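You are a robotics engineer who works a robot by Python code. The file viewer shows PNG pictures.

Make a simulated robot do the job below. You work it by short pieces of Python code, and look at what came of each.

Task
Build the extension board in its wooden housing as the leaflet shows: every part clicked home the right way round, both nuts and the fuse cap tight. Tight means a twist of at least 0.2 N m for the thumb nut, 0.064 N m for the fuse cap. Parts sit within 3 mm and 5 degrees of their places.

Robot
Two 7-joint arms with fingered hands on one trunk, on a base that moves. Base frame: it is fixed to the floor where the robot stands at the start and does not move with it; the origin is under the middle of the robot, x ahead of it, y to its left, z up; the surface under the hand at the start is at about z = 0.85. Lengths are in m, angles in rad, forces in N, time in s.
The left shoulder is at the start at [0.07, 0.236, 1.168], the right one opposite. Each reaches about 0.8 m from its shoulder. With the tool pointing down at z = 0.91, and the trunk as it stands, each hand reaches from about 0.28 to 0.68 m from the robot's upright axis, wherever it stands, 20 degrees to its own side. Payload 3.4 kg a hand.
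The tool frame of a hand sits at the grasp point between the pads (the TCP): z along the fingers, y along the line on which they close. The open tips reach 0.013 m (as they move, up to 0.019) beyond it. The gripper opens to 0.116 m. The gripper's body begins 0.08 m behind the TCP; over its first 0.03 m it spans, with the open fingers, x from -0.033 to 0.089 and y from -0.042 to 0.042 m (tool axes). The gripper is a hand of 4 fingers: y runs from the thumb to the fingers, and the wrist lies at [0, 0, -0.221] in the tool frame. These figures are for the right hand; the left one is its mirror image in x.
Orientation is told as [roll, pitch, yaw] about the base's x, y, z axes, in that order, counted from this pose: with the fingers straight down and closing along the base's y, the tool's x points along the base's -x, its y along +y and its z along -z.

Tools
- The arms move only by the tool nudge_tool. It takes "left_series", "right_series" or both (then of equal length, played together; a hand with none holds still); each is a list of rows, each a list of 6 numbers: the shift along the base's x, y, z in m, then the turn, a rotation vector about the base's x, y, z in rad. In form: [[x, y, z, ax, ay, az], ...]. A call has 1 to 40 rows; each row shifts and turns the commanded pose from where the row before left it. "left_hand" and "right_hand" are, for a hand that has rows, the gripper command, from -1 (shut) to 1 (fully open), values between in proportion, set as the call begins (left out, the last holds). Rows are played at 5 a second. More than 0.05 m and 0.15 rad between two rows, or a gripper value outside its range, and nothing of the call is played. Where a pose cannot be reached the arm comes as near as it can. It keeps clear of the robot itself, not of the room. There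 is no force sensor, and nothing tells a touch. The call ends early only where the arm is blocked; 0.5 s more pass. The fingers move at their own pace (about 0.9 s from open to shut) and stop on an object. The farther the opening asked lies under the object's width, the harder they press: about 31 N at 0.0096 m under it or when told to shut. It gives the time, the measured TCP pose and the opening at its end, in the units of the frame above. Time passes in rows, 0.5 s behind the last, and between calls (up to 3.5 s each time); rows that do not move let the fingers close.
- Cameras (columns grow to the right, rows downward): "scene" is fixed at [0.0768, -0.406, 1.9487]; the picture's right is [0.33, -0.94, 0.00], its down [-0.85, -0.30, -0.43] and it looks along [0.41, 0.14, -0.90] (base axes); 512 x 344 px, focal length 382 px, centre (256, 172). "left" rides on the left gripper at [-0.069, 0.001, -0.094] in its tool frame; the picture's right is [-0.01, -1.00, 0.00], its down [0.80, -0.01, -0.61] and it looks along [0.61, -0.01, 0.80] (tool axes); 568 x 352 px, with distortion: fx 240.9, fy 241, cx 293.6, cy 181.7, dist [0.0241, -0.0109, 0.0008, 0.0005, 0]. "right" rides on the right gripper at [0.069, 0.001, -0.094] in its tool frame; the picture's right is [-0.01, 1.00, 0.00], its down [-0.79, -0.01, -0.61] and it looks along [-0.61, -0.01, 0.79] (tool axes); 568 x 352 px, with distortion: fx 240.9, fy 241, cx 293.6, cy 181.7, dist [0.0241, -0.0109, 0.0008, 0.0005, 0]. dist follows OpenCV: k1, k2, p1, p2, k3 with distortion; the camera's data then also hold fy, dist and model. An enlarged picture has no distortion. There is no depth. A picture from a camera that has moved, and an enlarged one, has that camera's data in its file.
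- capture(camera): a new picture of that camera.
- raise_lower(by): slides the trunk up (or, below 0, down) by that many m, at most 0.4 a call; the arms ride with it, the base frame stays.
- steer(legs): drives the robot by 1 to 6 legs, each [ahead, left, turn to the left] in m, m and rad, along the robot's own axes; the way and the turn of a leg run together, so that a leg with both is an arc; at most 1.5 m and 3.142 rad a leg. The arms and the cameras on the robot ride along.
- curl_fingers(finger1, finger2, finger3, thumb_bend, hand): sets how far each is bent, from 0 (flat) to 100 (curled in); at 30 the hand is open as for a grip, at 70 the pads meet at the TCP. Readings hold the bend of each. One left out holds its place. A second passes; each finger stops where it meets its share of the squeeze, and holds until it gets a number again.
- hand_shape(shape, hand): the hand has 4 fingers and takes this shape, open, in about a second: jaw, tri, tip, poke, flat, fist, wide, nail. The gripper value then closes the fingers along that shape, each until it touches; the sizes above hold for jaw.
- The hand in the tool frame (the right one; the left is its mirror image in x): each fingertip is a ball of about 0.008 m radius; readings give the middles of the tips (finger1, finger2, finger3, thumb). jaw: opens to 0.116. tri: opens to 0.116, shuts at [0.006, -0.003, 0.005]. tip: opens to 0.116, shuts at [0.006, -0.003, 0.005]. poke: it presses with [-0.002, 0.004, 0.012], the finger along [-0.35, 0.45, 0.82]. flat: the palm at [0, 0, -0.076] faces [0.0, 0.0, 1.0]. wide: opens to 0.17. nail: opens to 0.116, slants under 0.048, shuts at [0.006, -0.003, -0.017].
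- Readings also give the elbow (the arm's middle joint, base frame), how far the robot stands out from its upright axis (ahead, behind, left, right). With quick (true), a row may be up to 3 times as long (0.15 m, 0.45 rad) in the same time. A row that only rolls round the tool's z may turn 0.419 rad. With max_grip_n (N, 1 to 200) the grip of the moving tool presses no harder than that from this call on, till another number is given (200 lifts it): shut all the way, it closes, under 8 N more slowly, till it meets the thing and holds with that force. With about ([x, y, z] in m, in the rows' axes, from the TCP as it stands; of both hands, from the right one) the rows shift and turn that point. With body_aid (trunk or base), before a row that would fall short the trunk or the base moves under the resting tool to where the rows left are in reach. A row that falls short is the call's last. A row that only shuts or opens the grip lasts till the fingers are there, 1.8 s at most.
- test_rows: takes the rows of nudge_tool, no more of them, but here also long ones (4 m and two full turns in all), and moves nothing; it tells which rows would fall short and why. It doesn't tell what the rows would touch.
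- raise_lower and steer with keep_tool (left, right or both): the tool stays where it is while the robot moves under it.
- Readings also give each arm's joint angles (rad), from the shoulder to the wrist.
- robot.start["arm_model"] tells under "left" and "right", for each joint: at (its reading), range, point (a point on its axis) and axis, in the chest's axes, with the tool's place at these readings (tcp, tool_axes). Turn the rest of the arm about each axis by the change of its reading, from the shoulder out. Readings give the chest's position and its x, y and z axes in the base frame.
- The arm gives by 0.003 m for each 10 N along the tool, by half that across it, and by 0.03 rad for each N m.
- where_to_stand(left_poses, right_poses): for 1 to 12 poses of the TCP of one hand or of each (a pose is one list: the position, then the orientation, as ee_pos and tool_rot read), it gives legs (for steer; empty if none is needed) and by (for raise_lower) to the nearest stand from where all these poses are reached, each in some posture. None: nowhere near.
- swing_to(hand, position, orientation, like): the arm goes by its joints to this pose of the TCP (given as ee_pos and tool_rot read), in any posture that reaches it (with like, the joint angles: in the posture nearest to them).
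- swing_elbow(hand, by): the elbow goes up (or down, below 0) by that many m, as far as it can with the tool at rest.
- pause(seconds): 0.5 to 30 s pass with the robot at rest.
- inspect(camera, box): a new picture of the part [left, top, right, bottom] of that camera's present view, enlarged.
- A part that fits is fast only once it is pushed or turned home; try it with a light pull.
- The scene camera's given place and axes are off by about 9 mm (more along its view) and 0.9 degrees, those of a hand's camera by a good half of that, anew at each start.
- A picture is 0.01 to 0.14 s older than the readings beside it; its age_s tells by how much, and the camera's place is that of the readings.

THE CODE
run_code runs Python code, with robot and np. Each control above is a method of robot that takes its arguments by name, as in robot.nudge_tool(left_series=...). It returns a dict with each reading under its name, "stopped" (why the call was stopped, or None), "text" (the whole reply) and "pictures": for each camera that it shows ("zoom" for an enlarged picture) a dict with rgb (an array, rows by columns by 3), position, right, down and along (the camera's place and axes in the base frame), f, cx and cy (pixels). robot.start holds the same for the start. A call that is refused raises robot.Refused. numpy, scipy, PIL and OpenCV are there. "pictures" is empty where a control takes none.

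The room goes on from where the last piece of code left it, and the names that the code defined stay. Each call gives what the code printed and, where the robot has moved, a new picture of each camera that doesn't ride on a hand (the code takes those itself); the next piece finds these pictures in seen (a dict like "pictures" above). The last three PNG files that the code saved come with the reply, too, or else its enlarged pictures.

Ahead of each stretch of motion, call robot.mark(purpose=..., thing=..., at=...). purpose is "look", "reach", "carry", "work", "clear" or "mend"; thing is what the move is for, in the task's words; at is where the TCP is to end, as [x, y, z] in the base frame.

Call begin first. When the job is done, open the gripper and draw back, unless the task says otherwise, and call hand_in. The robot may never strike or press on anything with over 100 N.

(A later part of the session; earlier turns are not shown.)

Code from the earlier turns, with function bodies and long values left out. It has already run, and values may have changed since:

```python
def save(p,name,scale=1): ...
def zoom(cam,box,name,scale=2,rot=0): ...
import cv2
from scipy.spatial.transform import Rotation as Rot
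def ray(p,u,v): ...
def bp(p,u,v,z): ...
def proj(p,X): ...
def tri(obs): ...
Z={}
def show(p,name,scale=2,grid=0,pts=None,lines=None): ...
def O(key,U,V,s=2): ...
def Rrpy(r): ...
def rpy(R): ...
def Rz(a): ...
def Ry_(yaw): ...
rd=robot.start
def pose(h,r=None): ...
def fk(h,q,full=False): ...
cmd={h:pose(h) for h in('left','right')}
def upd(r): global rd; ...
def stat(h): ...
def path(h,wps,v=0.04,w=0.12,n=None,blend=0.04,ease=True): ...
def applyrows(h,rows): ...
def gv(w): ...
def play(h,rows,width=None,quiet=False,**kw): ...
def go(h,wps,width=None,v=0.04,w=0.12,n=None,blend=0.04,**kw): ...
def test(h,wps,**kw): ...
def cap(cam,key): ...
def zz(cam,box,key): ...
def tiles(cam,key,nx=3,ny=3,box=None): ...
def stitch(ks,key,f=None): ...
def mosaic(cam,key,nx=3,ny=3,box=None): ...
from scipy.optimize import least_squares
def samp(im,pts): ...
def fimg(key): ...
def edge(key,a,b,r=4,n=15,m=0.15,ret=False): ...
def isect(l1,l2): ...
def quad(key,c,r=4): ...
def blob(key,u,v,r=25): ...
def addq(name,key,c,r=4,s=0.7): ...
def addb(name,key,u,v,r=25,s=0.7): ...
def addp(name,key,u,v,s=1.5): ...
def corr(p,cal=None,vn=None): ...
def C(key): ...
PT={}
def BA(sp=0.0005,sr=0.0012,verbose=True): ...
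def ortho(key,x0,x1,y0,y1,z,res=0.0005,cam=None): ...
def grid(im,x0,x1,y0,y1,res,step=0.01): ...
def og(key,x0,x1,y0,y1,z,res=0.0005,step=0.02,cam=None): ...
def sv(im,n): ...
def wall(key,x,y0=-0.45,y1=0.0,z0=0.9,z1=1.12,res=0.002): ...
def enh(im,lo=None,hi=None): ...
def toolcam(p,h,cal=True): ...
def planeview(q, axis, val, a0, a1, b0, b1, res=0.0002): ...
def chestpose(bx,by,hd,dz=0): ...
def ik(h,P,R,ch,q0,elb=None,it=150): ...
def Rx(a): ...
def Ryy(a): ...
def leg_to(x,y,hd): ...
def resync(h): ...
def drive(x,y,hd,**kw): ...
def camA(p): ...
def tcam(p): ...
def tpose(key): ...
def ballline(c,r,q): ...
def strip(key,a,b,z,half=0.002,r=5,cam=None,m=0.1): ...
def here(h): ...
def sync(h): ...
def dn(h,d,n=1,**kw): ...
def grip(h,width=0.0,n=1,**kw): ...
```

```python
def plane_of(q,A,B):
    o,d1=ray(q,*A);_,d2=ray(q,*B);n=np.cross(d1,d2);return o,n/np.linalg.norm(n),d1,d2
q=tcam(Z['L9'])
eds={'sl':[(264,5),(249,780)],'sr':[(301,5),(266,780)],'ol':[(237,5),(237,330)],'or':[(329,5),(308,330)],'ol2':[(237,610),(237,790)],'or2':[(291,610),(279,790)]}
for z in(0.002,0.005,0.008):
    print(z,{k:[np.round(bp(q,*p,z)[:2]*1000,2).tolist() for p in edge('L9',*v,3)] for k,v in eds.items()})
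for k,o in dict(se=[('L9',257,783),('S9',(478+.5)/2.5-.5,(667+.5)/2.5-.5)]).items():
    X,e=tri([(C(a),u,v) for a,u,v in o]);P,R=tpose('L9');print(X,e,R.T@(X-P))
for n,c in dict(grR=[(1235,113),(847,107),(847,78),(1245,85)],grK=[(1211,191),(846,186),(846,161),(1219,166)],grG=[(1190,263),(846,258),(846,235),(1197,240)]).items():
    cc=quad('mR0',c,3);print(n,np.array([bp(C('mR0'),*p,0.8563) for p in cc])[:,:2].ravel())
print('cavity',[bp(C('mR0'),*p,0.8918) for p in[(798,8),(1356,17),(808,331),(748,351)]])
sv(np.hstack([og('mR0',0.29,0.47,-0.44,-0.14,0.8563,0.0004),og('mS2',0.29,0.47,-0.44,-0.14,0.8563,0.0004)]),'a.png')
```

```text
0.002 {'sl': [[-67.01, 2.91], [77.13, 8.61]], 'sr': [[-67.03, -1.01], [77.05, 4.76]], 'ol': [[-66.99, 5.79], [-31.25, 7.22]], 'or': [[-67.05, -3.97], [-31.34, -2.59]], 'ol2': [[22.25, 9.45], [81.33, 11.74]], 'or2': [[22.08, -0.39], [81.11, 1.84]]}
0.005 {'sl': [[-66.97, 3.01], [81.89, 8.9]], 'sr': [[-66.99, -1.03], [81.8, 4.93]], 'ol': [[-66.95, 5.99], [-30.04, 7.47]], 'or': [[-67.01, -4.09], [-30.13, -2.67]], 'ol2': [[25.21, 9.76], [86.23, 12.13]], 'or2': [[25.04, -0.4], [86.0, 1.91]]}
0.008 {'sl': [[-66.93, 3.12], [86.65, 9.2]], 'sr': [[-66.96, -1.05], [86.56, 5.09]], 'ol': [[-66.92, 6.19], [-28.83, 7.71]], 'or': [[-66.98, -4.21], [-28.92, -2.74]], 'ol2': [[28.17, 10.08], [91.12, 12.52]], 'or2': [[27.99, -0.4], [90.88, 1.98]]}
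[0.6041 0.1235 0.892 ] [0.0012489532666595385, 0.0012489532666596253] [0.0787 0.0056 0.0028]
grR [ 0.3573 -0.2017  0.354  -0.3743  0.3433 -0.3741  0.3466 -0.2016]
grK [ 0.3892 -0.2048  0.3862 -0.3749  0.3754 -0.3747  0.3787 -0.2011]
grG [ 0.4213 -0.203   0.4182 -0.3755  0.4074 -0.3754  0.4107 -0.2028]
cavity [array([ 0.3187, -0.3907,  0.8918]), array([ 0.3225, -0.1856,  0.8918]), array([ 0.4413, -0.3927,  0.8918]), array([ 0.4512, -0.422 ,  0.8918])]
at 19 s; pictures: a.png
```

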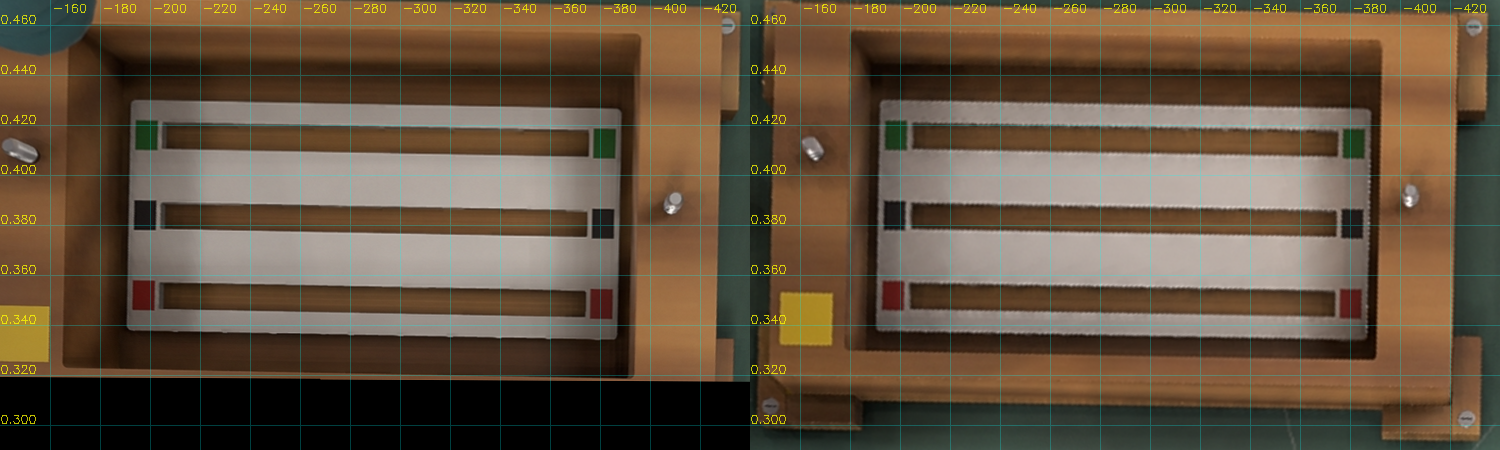

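```python
HC=np.array([0.3823,-0.2892,0]);HY=-0.0195
def Hw(x,y,z): return HC+Rz(HY)@np.array([x,y,z])
def before(P,yaw,st):
    bx,by,bh=rd['robot x, y, heading'];v=Rz(bh-st[2])@(np.array(P)-[st[0],st[1],0])+[bx,by,0];return v,yaw+bh-st[2]
stA=(0.10,-0.07,-0.62)
Pp,yp=before([0.385,-0.289,0.965],-1.55,stA);print(Pp,yp)
sync('left')
wps=[([0.66,0.10,0.96],Ry_(-0.1)),([0.50,-0.05,0.98],Ry_(-0.9)),(Pp,Ry_(yp))]
test('left',wps)
```

```text
[ 0.3834 -0.2203  0.965 ] -1.412
every row is in reach
left fingertips at the last pose, as now bent (base frame): [[0.399, -0.237, 0.961], [0.394, -0.199, 0.962], [0.376, -0.202, 0.962], [0.38, -0.24, 0.962]]
at 19 s; pictures: scene
```

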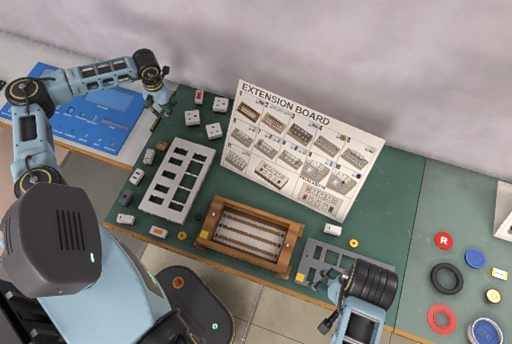

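```python
go('left',wps,v=0.04,blend=0.08)
drive(*stA)
mosaic('left','mL10');show(C('mL10'),'a.png',1,pts=list(PT.values()))
```

```text
left pos [ 0.3848 -0.2196  0.9652] rot [-0.002  0.001 -1.413] err mm [1.4 0.7 0.2] erot [ 0.001  0.002 -0.001] w 0.0071 q [1.623, 0.311, -1.566, 1.915, -1.517, 1.573, -0.901]
base [0.1004, -0.0648, -0.621] chest [0.1022, -0.0726, 1.1713] t 25.6
left pos [ 0.3841 -0.2896  0.965 ] rot [-0.002  0.001 -1.552] err mm [0. 0. 0.] erot [0. 0. 0.] w 0.0071 q [1.623, 0.309, -1.566, 1.913, -1.515, 1.573, -0.902]
  elbow [0.5472, -0.0293, 1.1872]
right pos [ 0.1952 -0.5931  1.1118] rot [ 0.002  0.001 -0.619] err mm [0. 0. 0.] erot [0. 0. 0.] w 0.1162 q [0.045, 2.112, 0.188, 1.937, -0.983, 1.578, 1.979]
  elbow [-0.095, -0.5045, 1.318]
at 26 s; pictures: scene, a.png
```

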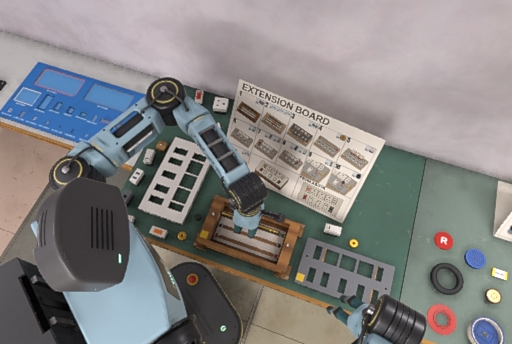

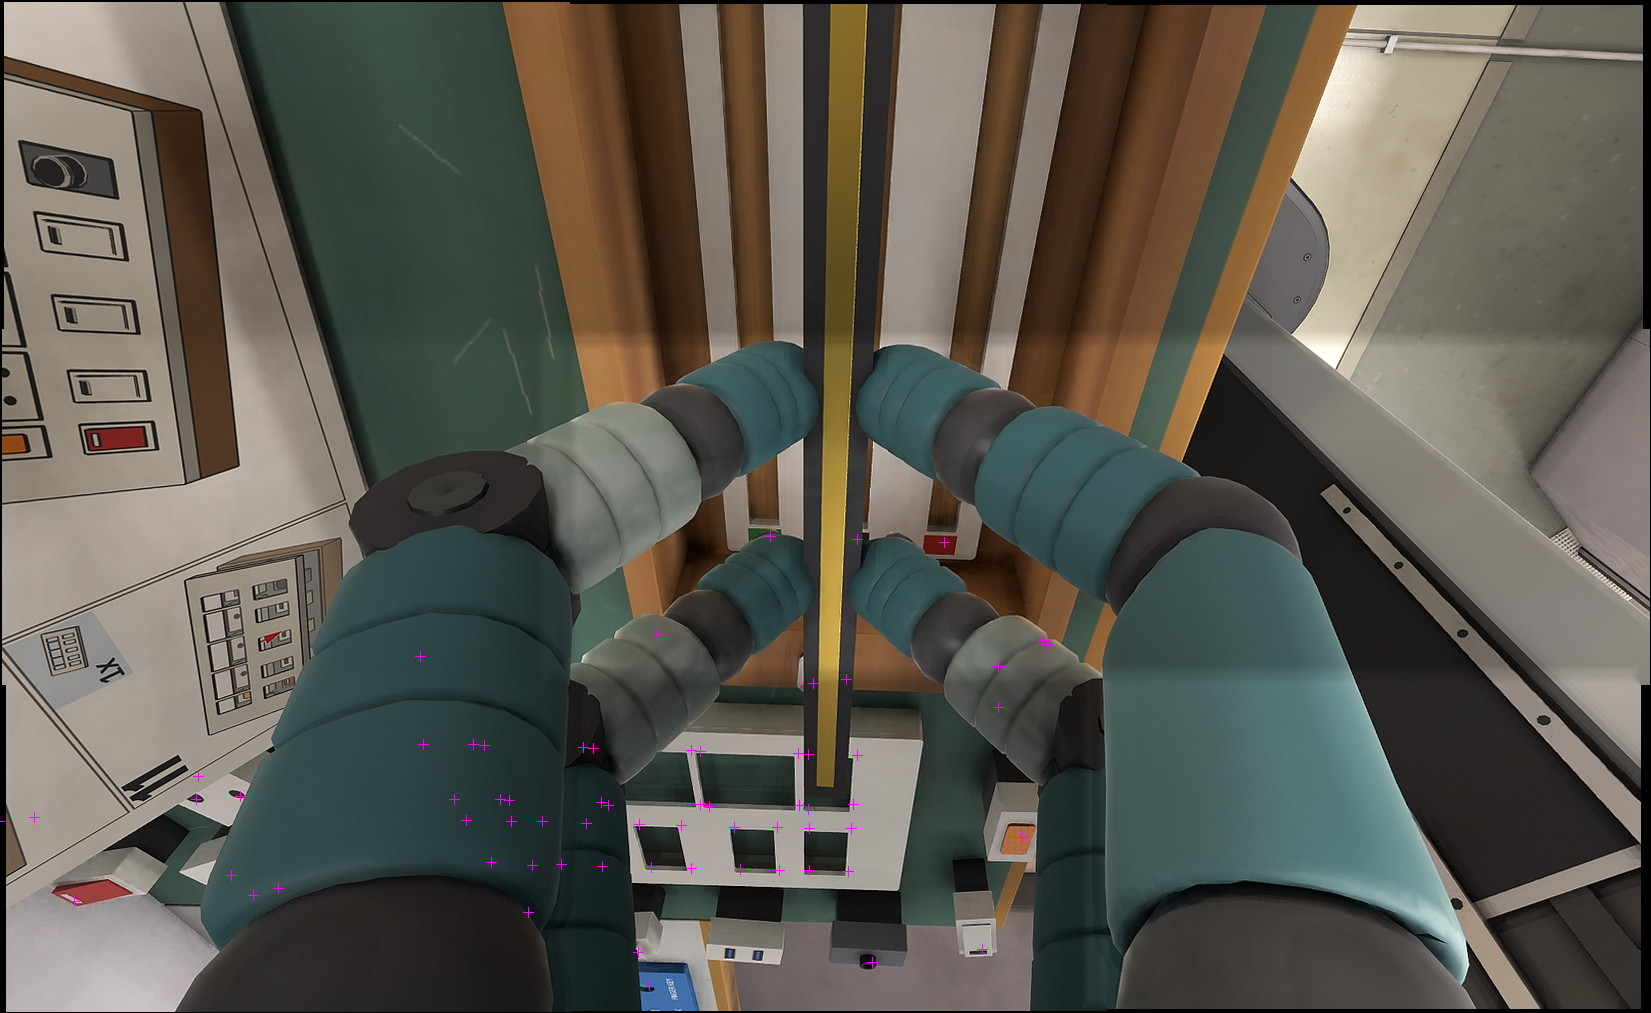

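```python
for n,(u,v) in dict(rL=(939,545),org=(1018,839),sC1=(237,797),sC2=(196,799),swB=(977,953)).items(): addb(n,'mL10',u,v,25,1.0)
addq('cs4','mL10',[(805,872),(805,831),(847,831),(844,873)],3,1.0);addq('cs3','mL10',[(736,870),(730,828),(774,829),(775,871)],3,1.0);addq('cs2','mL10',[(647,868),(635,826),(679,827),(688,869)],3,1.0)
addp('fh','mL10',868,965,2)
for n in ('cs4','cs3','cs2'): print(n,np.round(proj(C('mL10'),[PT[f'{n}.{i}'] for i in range(4)])).tolist())
BA()
for n in('gL','kL','rL','gR','kR','rR','yel','studL','studR','gstrip.0','gstrip.1'):print(n,PT[n])
```

```text
cs4 [[809.0, 870.0], [809.0, 828.0], [851.0, 828.0], [848.0, 871.0]]
cs3 [[740.0, 869.0], [734.0, 827.0], [777.0, 827.0], [779.0, 870.0]]
cs2 [[651.0, 867.0], [639.0, 824.0], [681.0, 825.0], [691.0, 868.0]]
scene [ 6.4 -7.   9.2  3.1  4.   6.8] +- [2.9 2.8 3.2 2.2 2.4 2.1]
left [ 0.3 -1.8  5.1  0.4 -9.4 -4.4] +- [0.8 1.8 2.2 1.6 1.7 1.8]
right [ 1.7  4.1  0.6 -0.8  0.7 -5.6] +- [1.2 1.9 2.4 3.  2.4 2.2]
mL0 54 med 0.56 [ 0.1  0.3 -0.4  0.9 -0.  -0.8] [('cb4.3', 3.8)]
mL1 55 med 0.35 [-0.  -0.2  0.  -0.3  0.4  0.2] []
mL10 18 med 0.59 [-0.2 -0.1 -0.2 -0.6  0.1  0.7] [('sC2', 20.8), ('cs4.3', 3.6), ('cs3.0', 5.6)]
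mL3 42 med 0.67 [ 0.  -0.   0.4 -0.4 -0.2 -0.2] []
mR0 50 med 0.24 [ 0.1  0.1  0.2  0.1 -0.   0.1] [('cb3.3', 7.1)]
mR2 44 med 0.12 [ 0.  -0.1 -0.1 -0.2  0.1  0.1] [('pb1.0', 11.1), ('pb1.3', 10.7)]
mS1 100 med 0.26 [0. 0. 0. 0. 0. 0.] [('cb2.0', 11.2), ('cb2.1', 4.0), ('cb4.3', 3.7)]
mS2 25 med 0.28 [0. 0. 0. 0. 0. 0.] []
gL [ 0.4175 -0.1975  0.8553]
kL [ 0.3853 -0.197   0.8555]
rL [ 0.3532 -0.1964  0.8552]
gR [ 0.414  -0.381   0.8565]
kR [ 0.3819 -0.3804  0.8566]
rR [ 0.3498 -0.3799  0.8566]
yel [ 0.3354 -0.1701  0.8914]
studL [ 0.3995 -0.1743  0.9038]
studR [ 0.3815 -0.4035  0.9041]
gstrip.0 [ 0.8101 -0.119   0.8602]
gstrip.1 [ 0.8066 -0.2788  0.8604]
at 26 s; pictures: none, as the robot has not moved
```

```python
HC=np.array([0.3836,-0.2887,0]);HY=-0.0187;ZI=0.856
def T_(R,p): T=np.eye(4);T[:3,:3]=R;T[:3,3]=p;return T
inv=np.linalg.inv
TH=T_(Rz(HY),HC)
def xf(T,X): return np.asarray(X)@T[:3,:3].T+T[:3,3]
def knuckle(tip,base):
    d=tip-base;L=np.linalg.norm(d);u=d/L;l1,l2=0.048,0.046
    a=(l1*l1-l2*l2+L*L)/(2*L);hh=np.sqrt(max(l1*l1-a*a,0));o=np.array([0,np.sign(base[1]),0.]);o=o-u*(o@u);o/=np.linalg.norm(o)
    return base+u*a+o*hh
def fingermask(key,grow=0.0025):
    p=Z[key];q=tcam(p);h=p['cam'];m=np.zeros(p['rgb'].shape[:2],np.uint8);sx=1 if h=='right' else -1
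    bases=np.array([[0.019*sx,0.029,-0.08],[-0.019*sx,0.029,-0.08],[-0.019*sx,-0.029,-0.08],[0.019*sx,-0.029,-0.08]])
    for b,t in zip(bases,np.array(p['rd'][h+'_fingertips'])):
        k=knuckle(t,b)
        for A,B,r0,r1 in((b,k,0.012,0.0115),(k,t,0.0105,0.009)):
            for s in np.linspace(0,1,10):
                c=A+s*(B-A);r=r0+s*(r1-r0)+grow;L=np.array(ballline(c,r,q))
                if ((L-q['position'])@q['along']).min()>0.003: cv2.fillConvexPoly(m,np.clip(proj(q,L),-9000,9000).astype(np.int32),1)
    m[p['rgb'].max(-1)==0]=1
    return cv2.dilate(m,np.ones((5,5),np.uint8))>0
def boxmask(key,q,T,lo,hi,m=None):
    m=np.zeros(Z[key]['rgb'].shape[:2],bool) if m is None else m
    P=xf(T,[[x,y,z] for x in(lo[0],hi[0]) for y in(lo[1],hi[1]) for z in(lo[2],hi[2])]);mm=np.zeros(m.shape,np.uint8)
    cv2.fillConvexPoly(mm,cv2.convexHull(np.clip(proj(q,P),-9000,9000).astype(np.int32)),1);return m|(mm>0)
def fitpose(views,segs,T0,sig=(.003,.003,.003,.02,.02,.02),radii=(0.003,0.0012,0.0005),step=0.002,draw=None,ctr=None,gmin=1.0,scale=1):
    """views: list of (key,cam,mask); segs: (a,b[,polarity]) in object frame; polarity +1: brighter on the left of a->b seen from +z"""
    T0=T0.copy();x=np.zeros(6);ctr=np.zeros(3) if ctr is None else np.array(ctr,float)
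    def TT(x):
        R=Rot.from_rotvec(x[3:]).as_matrix();return T0@T_(R,x[:3]+ctr-R@ctr)
    X=[];D=[];PO=[]
    for s in segs:
        a,b=np.array(s[0],float),np.array(s[1],float);L=np.linalg.norm(b-a);n=max(int(L/step),3 if L>0.003 else 1)
        for t in (np.arange(n)+.5)/n*0.84+0.08: X.append(a+t*(b-a));D.append((b-a)/L);PO.append(s[2] if len(s)>2 else 0)
    X=np.array(X);D=np.array(D);PO=np.array(PO)
    for rad in radii:
        T=TT(x);M=[]
        for key,q,mask in views:
            im=fimg(key);H,W=im.shape[:2];Xw=xf(T,X);dep=(Xw-q['position'])@q['along'];u=proj(q,Xw);t=proj(q,xf(T,X+D*1e-4))-u;t/=np.linalg.norm(t,axis=1,keepdims=True)+1e-12;n=np.stack([-t[:,1],t[:,0]],1)
            lf=proj(q,xf(T,X+np.cross([0,0,1],D)*1e-4))-u;n*=np.where((lf*n).sum(1)<0,-1,1)[:,None]
            ok=(dep>0.02)&(u[:,0]>12)&(u[:,0]<W-12)&(u[:,1]>8)&(u[:,1]<H-8)
            if mask is not None: ok[ok]&=~mask[u[ok,1].astype(int),u[ok,0].astype(int)]
            I=[];E=[]
            for i in np.nonzero(ok)[0]:
                r=max(rad*q['f']/dep[i],2);s=np.arange(-r,r+.01,.5);pts=u[i]+s[:,None]*n[i]
                pr=(samp(im,pts)+samp(im,pts+t[i]*1.5)+samp(im,pts-t[i]*1.5))/3;gr=np.gradient(pr,axis=0);g=np.linalg.norm(gr,axis=1)
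                if PO[i]: g=g*(gr.sum(1)*PO[i]>0)
                k=np.argmax(g*np.exp(-.5*(s/r/0.9)**2))
                if g[k]<gmin or k==0 or k==len(s)-1: continue
                w=np.clip(g-0.6*g[k],0,None);w[np.abs(np.arange(len(s))-k)>4]=0;I.append(i);E.append(u[i]+n[i]*(w*s).sum()/w.sum())
            if I: I=np.array(I);M.append((key,q,I,np.array(E),n[I],dep[I]/q['f']))
        sc=max(rad/5,0.0001)
        def rs(x,raw=False):
            e=np.concatenate([((proj(q,xf(TT(x),X[I]))-E)*n).sum(1)*mm for key,q,I,E,n,mm in M])
            if raw: return e
            return np.r_[np.sign(e)*np.sqrt(np.log1p((e/sc)**2))*0.7,x/np.array(sig)]
        x=least_squares(rs,x,x_scale=1e-3).x
    e=rs(x,True);T=TT(x)
    print(f'  fit n={len(e)} med={np.median(np.abs(e))*1000:.3f}mm inl={np.mean(np.abs(e)<0.0002):.2f} dx={np.round(x*1000,1)}')
    if draw is not None:
        for key,q,I,E,n,mm in M:
            if key not in draw: draw[key]=cv2.resize(Z[key]['rgb'],None,fx=scale,fy=scale,interpolation=cv2.INTER_CUBIC)
            im=draw[key]
            for s in segs:
                L=xf(T,np.linspace(s[0],s[1],12));L=L[(L-q['position'])@q['along']>0.02]
                if len(L)>1: cv2.polylines(im,[np.round(((proj(q,L)+.5)*scale-.5)*16).astype(np.int32)],False,(255,0,255),1,cv2.LINE_AA,4)
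            for p in E: cv2.circle(im,(int(round((p[0]+.5)*scale-.5)),int(round((p[1]+.5)*scale-.5))),1,(0,255,0),-1)
    return T
def rect(cx,cy,hx,hy,z,pol=0,sides='0123'):
    c=[(cx-hx,cy-hy,z),(cx+hx,cy-hy,z),(cx+hx,cy+hy,z),(cx-hx,cy+hy,z)]  # ccw: inside is on the left ; sides 0:y- 1:x+ 2:y+ 3:x-
    return [(c[i],c[(i+1)%4],pol) for i in range(4) if str(i) in sides]
def desc(T): return f'{np.round(T[:3,3]*1000,2)} rv {np.round(Rot.from_matrix(T[:3,:3]).as_rotvec()*1000,1)}'
# bar: long axis y, origin at the middle of its top
BAR=rect(0,0,0.002,0.080,0.0002,1)+rect(0,0,0.005,0.085,0)
def insul(camx):
    s=rect(0,0,0.046,0.098,ZI,1)
    for gx in(-0.032,0,0.032):
        sd=('3' if camx<gx+0.005 else '')+('1' if camx>gx-0.005 else '')
        s+=rect(gx,0,0.00535,0.0857,ZI,-1,sd)
        for sy in(1,-1): s+=rect(gx,sy*0.0917,0.0055,0.0045,ZI,-1)
    return s
def barfit(key,Tb0,Th0=None,extra=None,scale=1):
    q=tcam(Z[key]);m=fingermask(key);dr={}
    Tb=fitpose([(key,q,m)],BAR,Tb0,sig=(.003,.003,.002,.03,.003,.03),radii=(0.0015,0.0008,0.0004),draw=dr,scale=scale)
    Tt=T_(*tpose(key)[::-1]);Th0=inv(Tt)@TH if Th0 is None else Th0
    m2=boxmask(key,q,Tb,(-.0058,-.086,-.013),(.0058,.086,0),m)
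    for T in extra or []: m2=boxmask(key,q,Th0@T,(-.0062,-.086,-.013),(.0062,.086,0),m2)
    camx=xf(inv(Th0),q['position'])[0]
    Th=fitpose([(key,q,m2)],insul(camx),Th0,sig=(.002,.002,.001,.003,.003,.005),ctr=(0,0,ZI),draw=dr,scale=scale)
    sv(dr[key],'a.png');rel=inv(Th)@Tb
    print('bar in tool',desc(Tb));print('bar in housing',desc(rel));print('tool in housing',np.round(inv(Th)[:3,3]*1000,2),'by reading',np.round((inv(TH)@Tt)[:3,3]*1000,2))
    return Tb,Th,rel
Tb=T_(np.array([[0.04,1,0],[1,-0.04,0],[0,0,-1.]]).T@np.eye(3),[0,0.0036,0.004])
Rb=np.array([[-0.04,1,0],[1,0.04,0],[0,0,-1.]]).T;Rb/=np.linalg.norm(Rb,axis=0);Tb=T_(Rb,[0,0.0036,0.004]);print(np.linalg.det(Rb))
Tb,Th,rel=barfit('mL10',Tb)
```

```text
0.9999999999999998
  fit n=209 med=0.013mm inl=1.00 dx=[-0.4 -0.8  0.1  7.8  0.   3.1]
  fit n=222 med=0.027mm inl=0.94 dx=[ 0.1 -1.1  0.4  0.3  2.5  0.3]
bar in tool [-0.74  3.15  3.88] rv [-2176.4 -2258.1     8.8]
bar in housing [  5.53   0.05 961.74] rv [ 8.6  1.1 -1.7]
tool in housing [  2.36   0.67 965.62] by reading [  2.71  -0.43 966.02]
at 26 s; pictures: a.png
```

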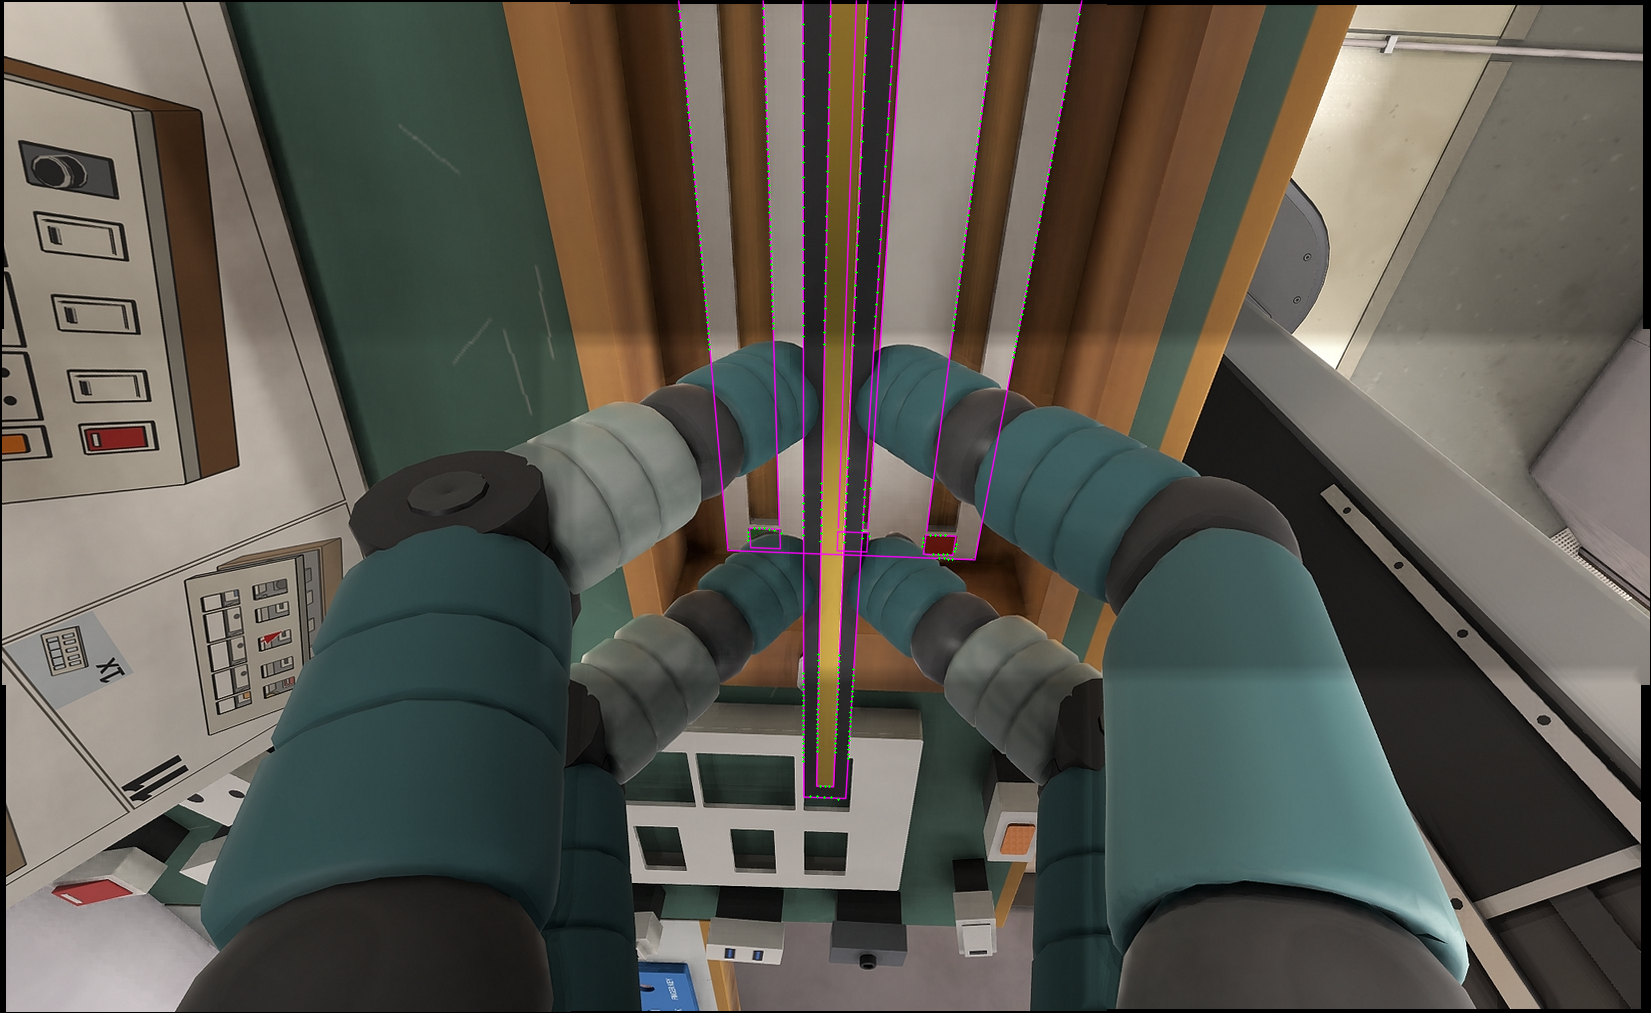

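```python
def servo(h,Th,rel,des,THw=None,via=None,v=0.03,n=None,**kw):
    """move so that the held thing goes from rel to des (both in the housing frame); Th = housing in tool"""
    THw=TH if THw is None else THw
    T0=THw@inv(Th);T1=THw@des@inv(rel)@inv(Th);d=T1[:3,3]-T0[:3,3];dR=T1[:3,:3]@T0[:3,:3].T
    print('  move',np.round(d*1000,2),np.round(Rot.from_matrix(dR).as_rotvec()*1000,1))
    p,R=cmd[h];wps=[(p+d,dR@R)]
    if via: wps=[(p+d+[0,0,via],dR@R)]+wps
    return go(h,wps,v=v,n=n,blend=0.02,**kw)
def Tr(x,y,z,rx=0,ry=0,rz=0): return T_(Rot.from_rotvec([rx,ry,rz]).as_matrix(),[x,y,z])
sync('left')
servo('left',Th,rel,Tr(0,0,ZI+0.012+0.008),via=0.04)
mosaic('left','L11',2,2,(130,0,460,300));Tb,Th,rel=barfit('L11',Tb)
```

```text
move [ -5.53   0.08 -85.74] [-8.7 -1.   1.7]
left pos [ 0.3804 -0.2896  0.8783] rot [ 0.001 -0.006 -1.554] err mm [ 0.2 -0.5 -1.8] erot [ 0.001 -0.003 -0.002] w 0.0072 q [1.491, 0.29, -1.716, 1.895, -1.705, 1.431, -0.883]
  fit n=203 med=0.023mm inl=0.99 dx=[-0.  -1.3  0.9 -1.5  0.5 -0.1]
  fit n=170 med=0.024mm inl=0.96 dx=[ 0.3  0.1  0.8 -0.7  1.4  0.1]
bar in tool [-2.03  3.1   3.01] rv [-2176.7 -2258.7     6.5]
bar in housing [  0.61  -1.57 875.14] rv [ 1.8 -2.1 -1.8]
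tool in housing [ -2.57   0.36 878.13] by reading [ -2.26   0.47 878.94]
at 27 s; pictures: scene, a.png
```

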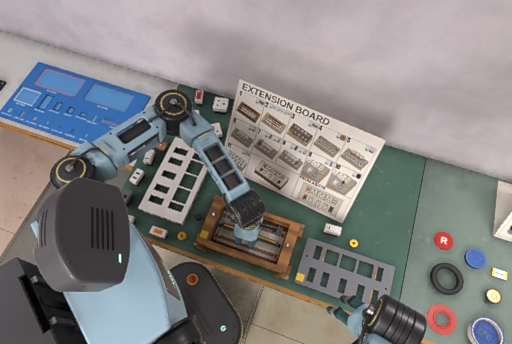

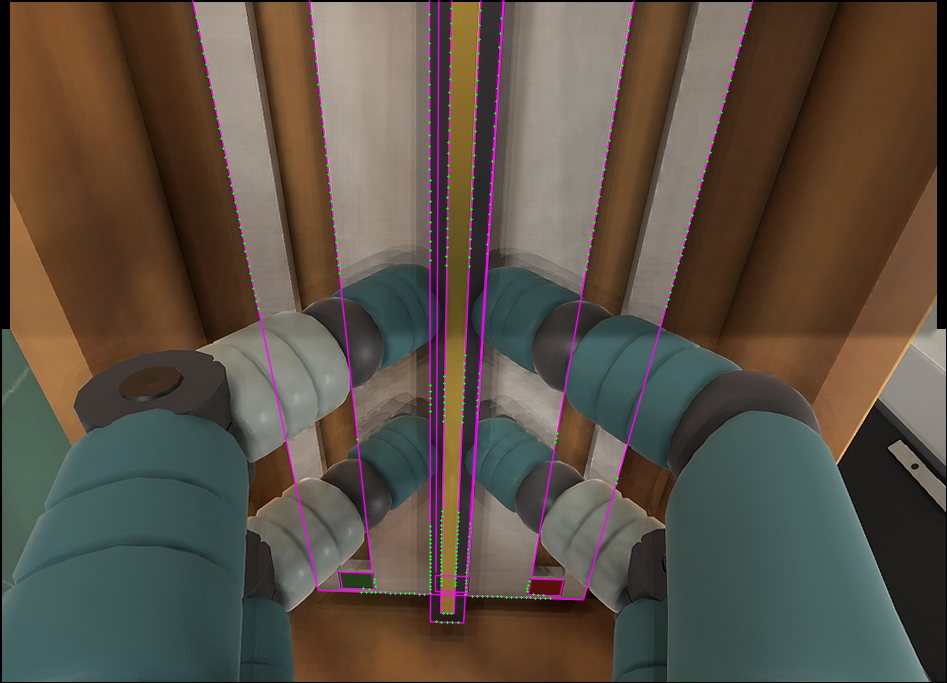

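```python
def camT(q,T):
    """camera q expressed in frame T (T: frame in q's reference)"""
    Ti=inv(T);r=dict(q);r['position']=xf(Ti,q['position'])
    for k in('right','down','along'): r[k]=Ti[:3,:3]@q[k]
    return r
def handmask(key,q,Tt,h,r=None):
    r=r or rd;m=np.zeros(Z[key]['rgb'].shape[:2],np.uint8);sx=1 if h=='right' else -1
    bases=np.array([[0.019*sx,0.029,-0.08],[-0.019*sx,0.029,-0.08],[-0.019*sx,-0.029,-0.08],[0.019*sx,-0.029,-0.08]]);caps=[]
    for b,t in zip(bases,np.array(r[h+'_fingertips'])):
        k=knuckle(t,b);caps+=[(b,k,0.015),(k,t,0.013)]
    caps+=[(np.array([0,0,-0.1]),np.array([0,0,-0.221]),0.056),(np.array([0.07*sx,0,-0.1]),np.array([0.06*sx,0,-0.17]),0.026)]
    caps=[(xf(Tt,a),xf(Tt,b),r_) for a,b,r_ in caps]
    for A,B,r_ in caps:
        P=np.vstack([proj(q,np.array(ballline(c,r_,q))) for c in(A,B)]);cv2.fillConvexPoly(m,cv2.convexHull(P.astype(np.int32)),1)
    return (m>0)|(Z[key]['rgb'].max(-1)==0)
def barfit2(kh,ks,Th,rel,extra=None):
    qs=C(ks);dr={};ms=handmask(ks,qs,TH@inv(Th),Z[kh]['cam'])
    m2=boxmask(ks,qs,TH@rel,(-.006,-.086,-.013),(.006,.086,0),ms)
    for T in extra or []: m2=boxmask(ks,qs,TH@T,(-.006,-.086,-.013),(.006,.086,0),m2)
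    Ts=fitpose([(ks,qs,m2)],insul(-0.3),TH,sig=(.002,.002,.0002,.001,.001,.003),radii=(0.002,0.001),ctr=(0,0,ZI),draw=dr,scale=2)
    v=[(kh,camT(tcam(Z[kh]),Th),fingermask(kh)),(ks,camT(qs,Ts),ms)]
    segs=rect(0,0,0.002,0.080,0.0002,1)+rect(0,0,0.005,0.085,0,0,'012')
    rel=fitpose(v,segs,rel,sig=(.002,.003,.002,.03,.003,.02),radii=(0.002,0.001,0.0006),draw=dr,step=0.001,scale=2)
    sv(dr[ks],'b.png');print('2-view bar in housing',desc(rel));return rel
zz('scene',[205,200,290,258],'S11');rel=barfit2('L11','S11',Th,rel)
```

```text
fit n=330 med=0.133mm inl=0.76 dx=[-0.2 -0.2  0.2  0.5 -0.1  2.4]
  fit n=388 med=0.026mm inl=0.97 dx=[ 0.   0.4 -0.7  5.2  0.2  0.1]
2-view bar in housing [  0.64  -1.13 874.42] rv [ 7.  -1.9 -1.7]
at 27 s; pictures: b.png
```

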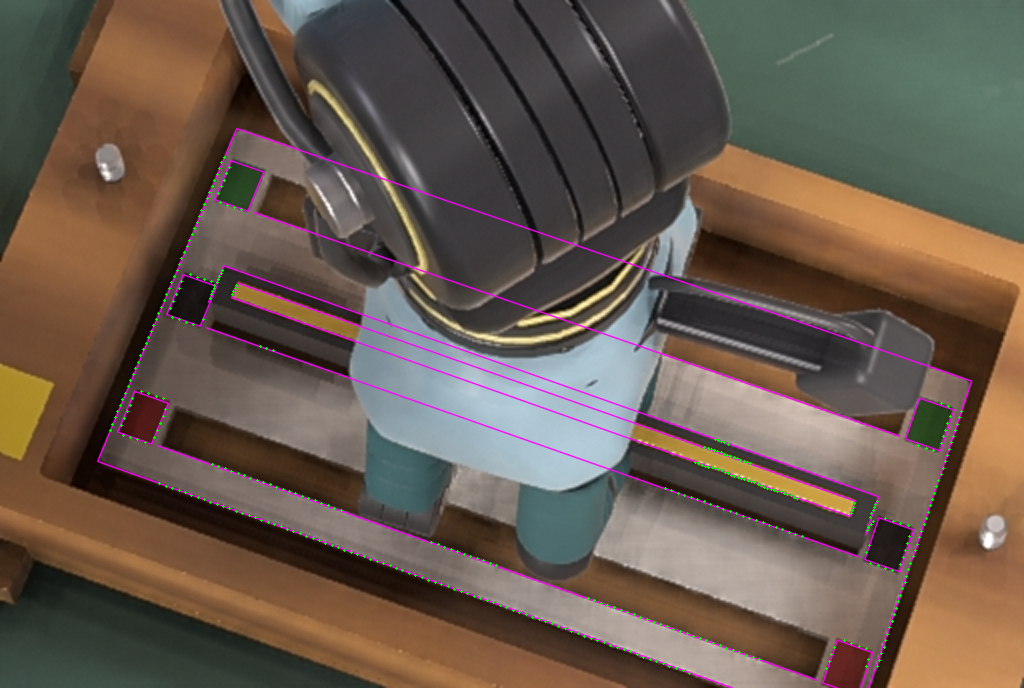

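```python
servo('left',Th,rel,Tr(0,0,ZI+0.012+0.001,rx=0.004),n=2)
Tb=Th@rel
mosaic('left','L12',2,2,(130,0,460,300));Tb,Th,rel=barfit('L12',Tb)
zz('scene',[205,200,290,258],'S12');rel=barfit2('L12','S12',Th,rel)
```

```text
move [-0.61  1.15 -5.42] [-3.   2.   1.8]
left pos [ 0.379  -0.2867  0.8735] rot [ 0.    -0.006 -1.553] err mm [-0.6  1.3 -1.2] erot [ 0.004 -0.004 -0.003] w 0.0071 q [1.484, 0.293, -1.724, 1.902, -1.716, 1.424, -0.878]
  fit n=204 med=0.019mm inl=0.98 dx=[-0.1 -0.1  0.1 -1.6  0.3 -0.5]
  fit n=172 med=0.026mm inl=0.96 dx=[ 0.7  0.3 -0.6  0.3  0.6  0.3]
bar in tool [-1.66  3.07  3.58] rv [-2174.2 -2257.1    10.1]
bar in housing [ -0.64   0.71 870.5 ] rv [ 4.7 -1.7 -2.2]
tool in housing [ -3.77   2.27 874.07] by reading [ -3.04   2.58 873.46]
  fit n=297 med=0.127mm inl=0.73 dx=[-0.2 -0.2  0.2  0.5 -0.   2. ]
  fit n=388 med=0.026mm inl=0.92 dx=[ 0.   0.2 -0.1 -0.2  0.2 -0. ]
2-view bar in housing [ -0.64   0.91 870.4 ] rv [ 4.4 -1.6 -2.2]
at 28 s; pictures: scene, a.png, b.png
```

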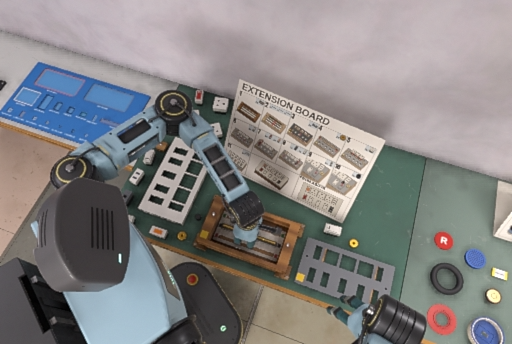

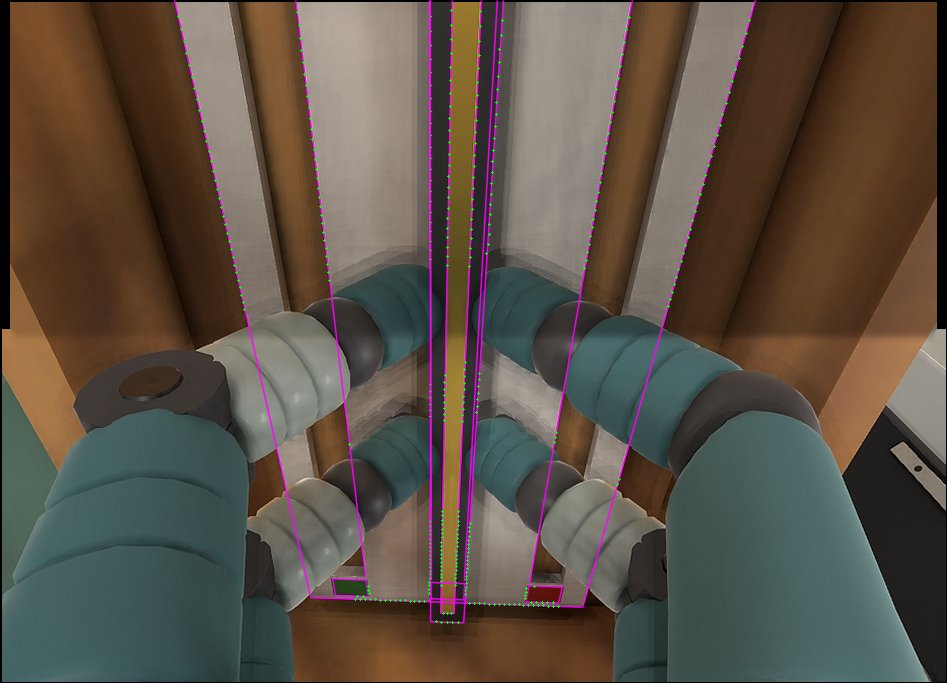

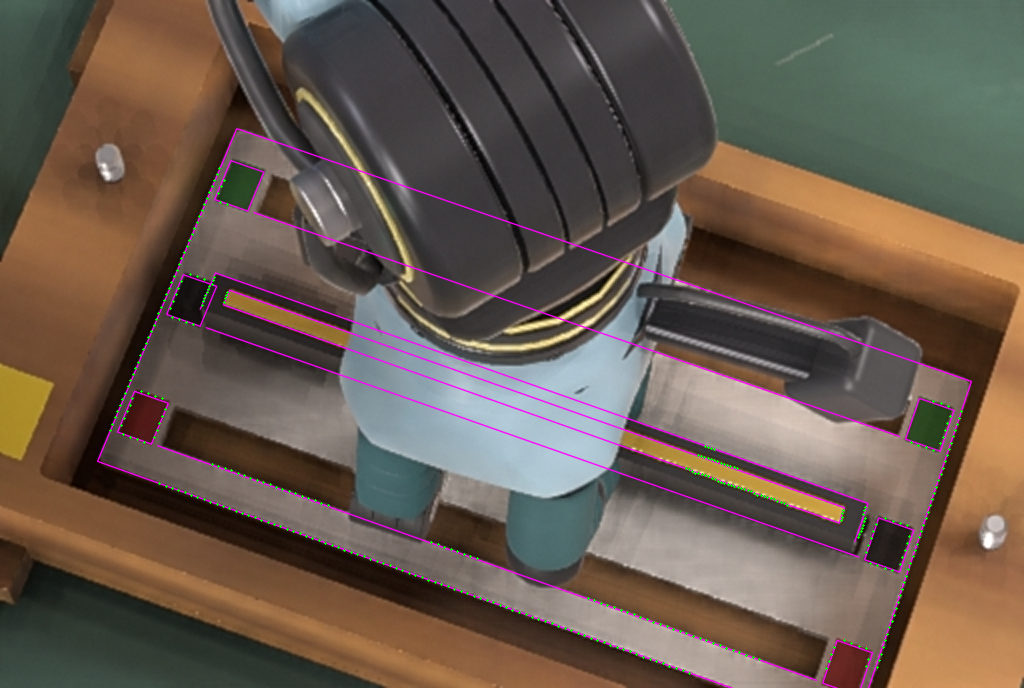

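```python
robot.mark(purpose='work',thing='black bar into its groove',at=[0.380,-0.288,0.873])
play('left',[[0.0007,-0.0003,0.0,0.018,0,0.002],[0,0,-0.001,0.018,0,0]])
Tb=Th@rel
mosaic('left','L13',2,2,(130,0,460,300));Tb,Th,rel=barfit('L13',Tb)
zz('scene',[205,200,290,258],'S13');rel=barfit2('L13','S13',Th,rel);print(rd['left_fingertips'])
```

```text
left pos [ 0.3794 -0.2876  0.8743] rot [-0.002  0.023 -1.551] err mm [-0.9  0.7  0.6] erot [-0.003 -0.001 -0.003] w 0.0071 q [1.485, 0.274, -1.721, 1.873, -1.689, 1.447, -0.89]
  fit n=204 med=0.017mm inl=1.00 dx=[-0.  -0.3  0.2 -0.2  0.2 -0. ]
  fit n=163 med=0.023mm inl=0.97 dx=[-0.1 -0.5 -0.4 -0.2  0.3  0.6]
bar in tool [-1.77  3.07  3.49] rv [-2174.2 -2257.2     9.2]
bar in housing [ -0.43   0.41 871.11] rv [33.8  1.8 -0.2]
tool in housing [ -3.56   1.98 874.64] by reading [ -3.7    1.5  874.22]
  fit n=308 med=0.130mm inl=0.73 dx=[-0.2 -0.2  0.2  0.5  0.   2.1]
  fit n=390 med=0.026mm inl=0.98 dx=[-0.   0.4  0.1 -3.8  0.3 -0.1]
2-view bar in housing [ -0.44   0.77 871.22] rv [30.   2.1 -0.4]
[[-0.0184, 0.0114, 0.0035], [0.0192, 0.0129, 0.0031], [0.0188, -0.0058, 0.0025], [-0.0172, -0.0085, 0.0021]]
at 29 s; pictures: scene, a.png, b.png
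```

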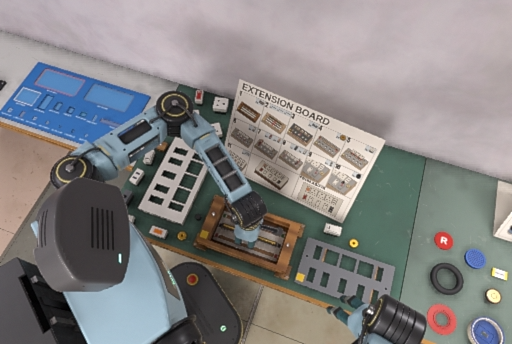

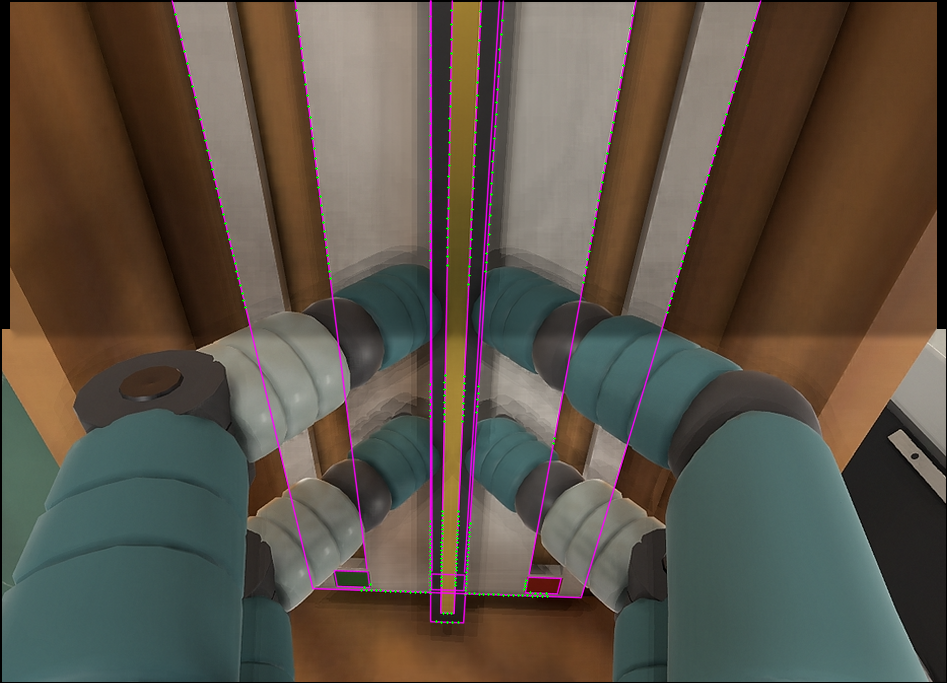

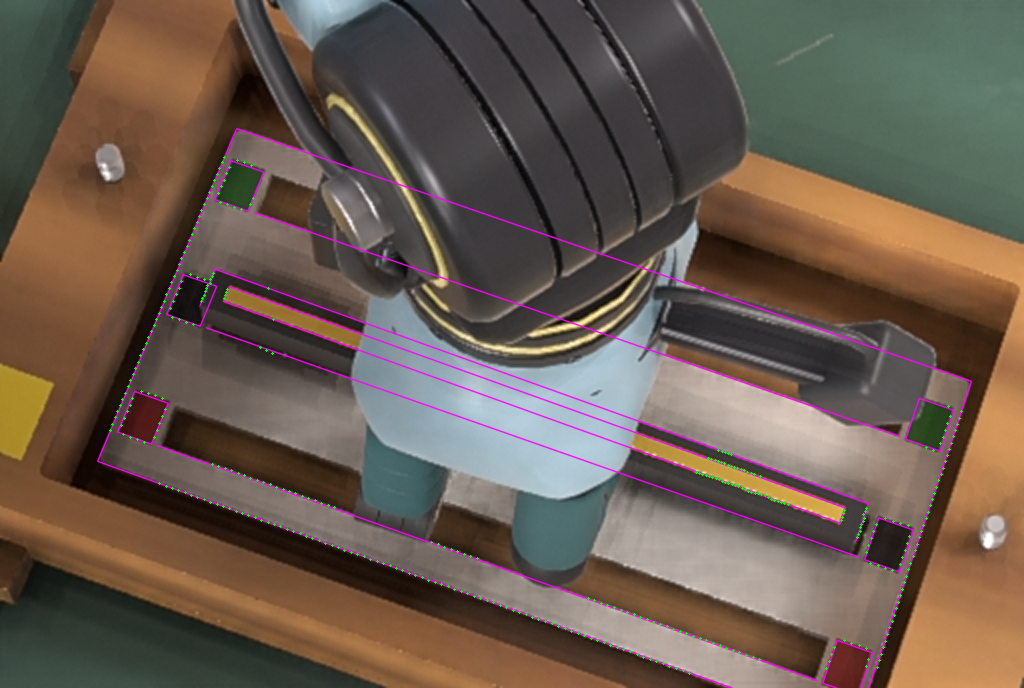

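```python
play('left',[[0.0006,-0.0007,-0.001,0,0,0],[0,0,-0.0012,0,0,0]])
Tb=Th@rel
mosaic('left','L14',2,2,(130,0,460,300));Tb,Th,rel=barfit('L14',Tb)
zz('scene',[205,200,290,258],'S14');rel=barfit2('L14','S14',Th,rel);print(rd['left_fingertips'])
```

```text
left pos [ 0.3789 -0.2891  0.8735] rot [ 0.002  0.022 -1.547] err mm [-2.  -0.1  2. ] erot [-0.004 -0.005  0.001] w 0.0072 q [1.482, 0.267, -1.723, 1.864, -1.695, 1.445, -0.89]
  fit n=199 med=0.014mm inl=0.97 dx=[-0.1  0.1 -0.  -2.6  0.2 -2.4]
  fit n=171 med=0.025mm inl=0.96 dx=[-0.6  0.5 -0.2  0.1  2.4  0.5]
bar in tool [-1.33  2.98  3.39] rv [-2174.2 -2262.9     1.5]
bar in housing [ -0.2   -0.21 870.19] rv [26.1 -1.1 -1.8]
tool in housing [ -3.24   0.92 873.61] by reading [ -3.75   1.4  873.44]
  fit n=308 med=0.127mm inl=0.72 dx=[-0.2 -0.2  0.2  0.4 -0.   2.1]
  fit n=383 med=0.024mm inl=0.98 dx=[ 0.  -0.1 -0.2  4.  -0.   0. ]
2-view bar in housing [ -0.2   -0.34 869.94] rv [30.1 -1.1 -1.7]
[[-0.0188, 0.0101, 0.0046], [0.0192, 0.0129, 0.0031], [0.0188, -0.0058, 0.0025], [-0.0172, -0.0085, 0.0021]]
at 30 s; pictures: scene, a.png, b.png
```

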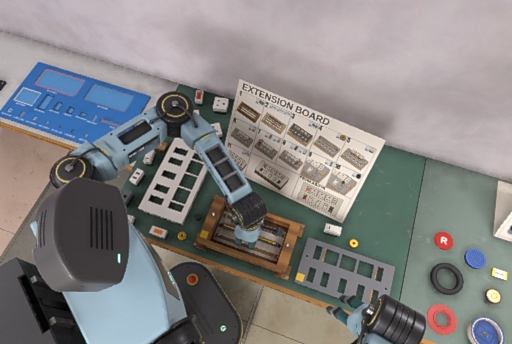

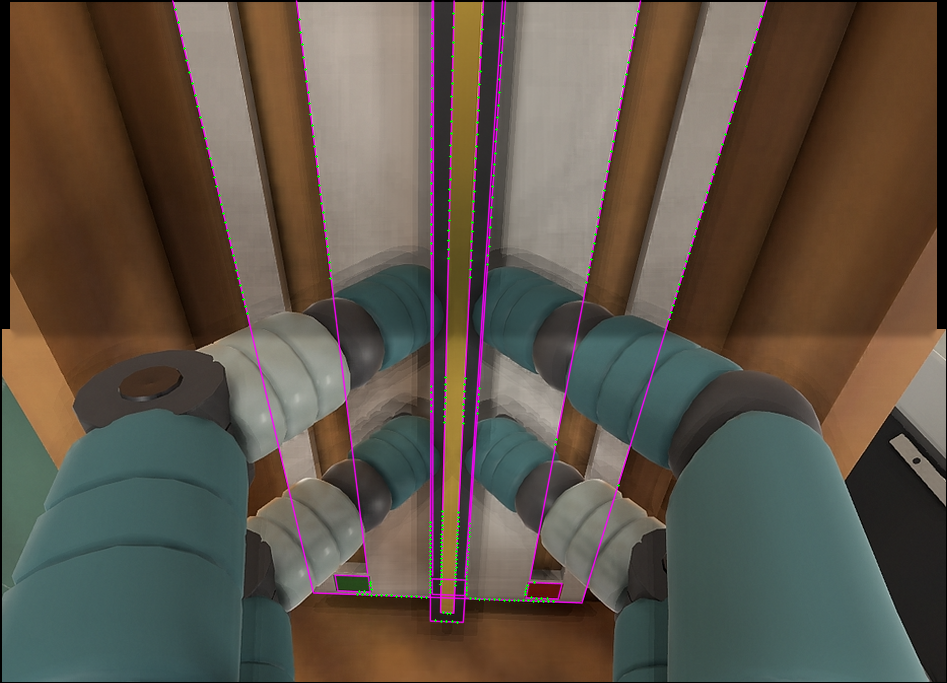

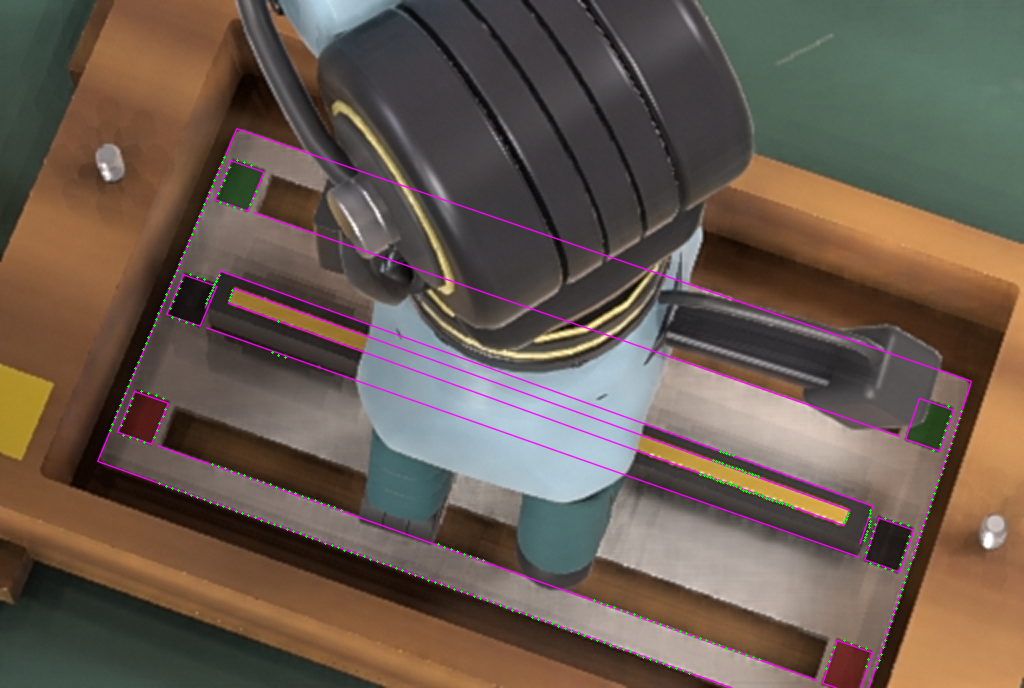

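```python
play('left',[[0,0,0.001,0,0,0],[0,0,0.001,0,0,0],[0]*6],width=0.018)
mosaic('left','L15',2,2,(130,0,460,300));Tb,Th,rel=barfit('L15',Th@Tr(0,0,0.867))
zz('scene',[205,200,290,258],'S15');rel=barfit2('L15','S15',Th,rel);print(rd['left_fingertips'])
```

```text
left pos [ 0.3794 -0.2902  0.8734] rot [-0.001  0.023 -1.551] err mm [-1.5 -1.2 -0.1] erot [-0.003 -0.002 -0.003] w 0.0171 q [1.482, 0.267, -1.723, 1.862, -1.691, 1.445, -0.894]
  fit n=272 med=0.013mm inl=1.00 dx=[-0.3  1.8 -0.6 -7.4  0.1  1.6]
  fit n=183 med=0.026mm inl=0.93 dx=[ 0.2 -1.5 -0.6  0.3  2.1  0.6]
bar in tool [0.59 2.96 7.24] rv [2167.2 2247.9   37.4]
bar in housing [ -0.4    0.98 866.19] rv [-6.3  1.7 -0.2]
tool in housing [ -3.35   0.11 873.41] by reading [ -3.08  -1.38 872.83]
  fit n=280 med=0.140mm inl=0.72 dx=[-0.2 -0.2  0.2  0.5 -0.   2. ]
  fit n=486 med=0.023mm inl=0.95 dx=[-0.  -0.9  0.   6.5 -0.1  0.1]
2-view bar in housing [ -0.41   0.05 866.23] rv [ 0.2  1.6 -0. ]
[[-0.019, 0.0154, 0.0048], [0.0191, 0.016, 0.0036], [0.0182, -0.0116, 0.0032], [-0.0183, -0.0143, 0.0028]]
at 31 s; pictures: scene, a.png, b.png
```

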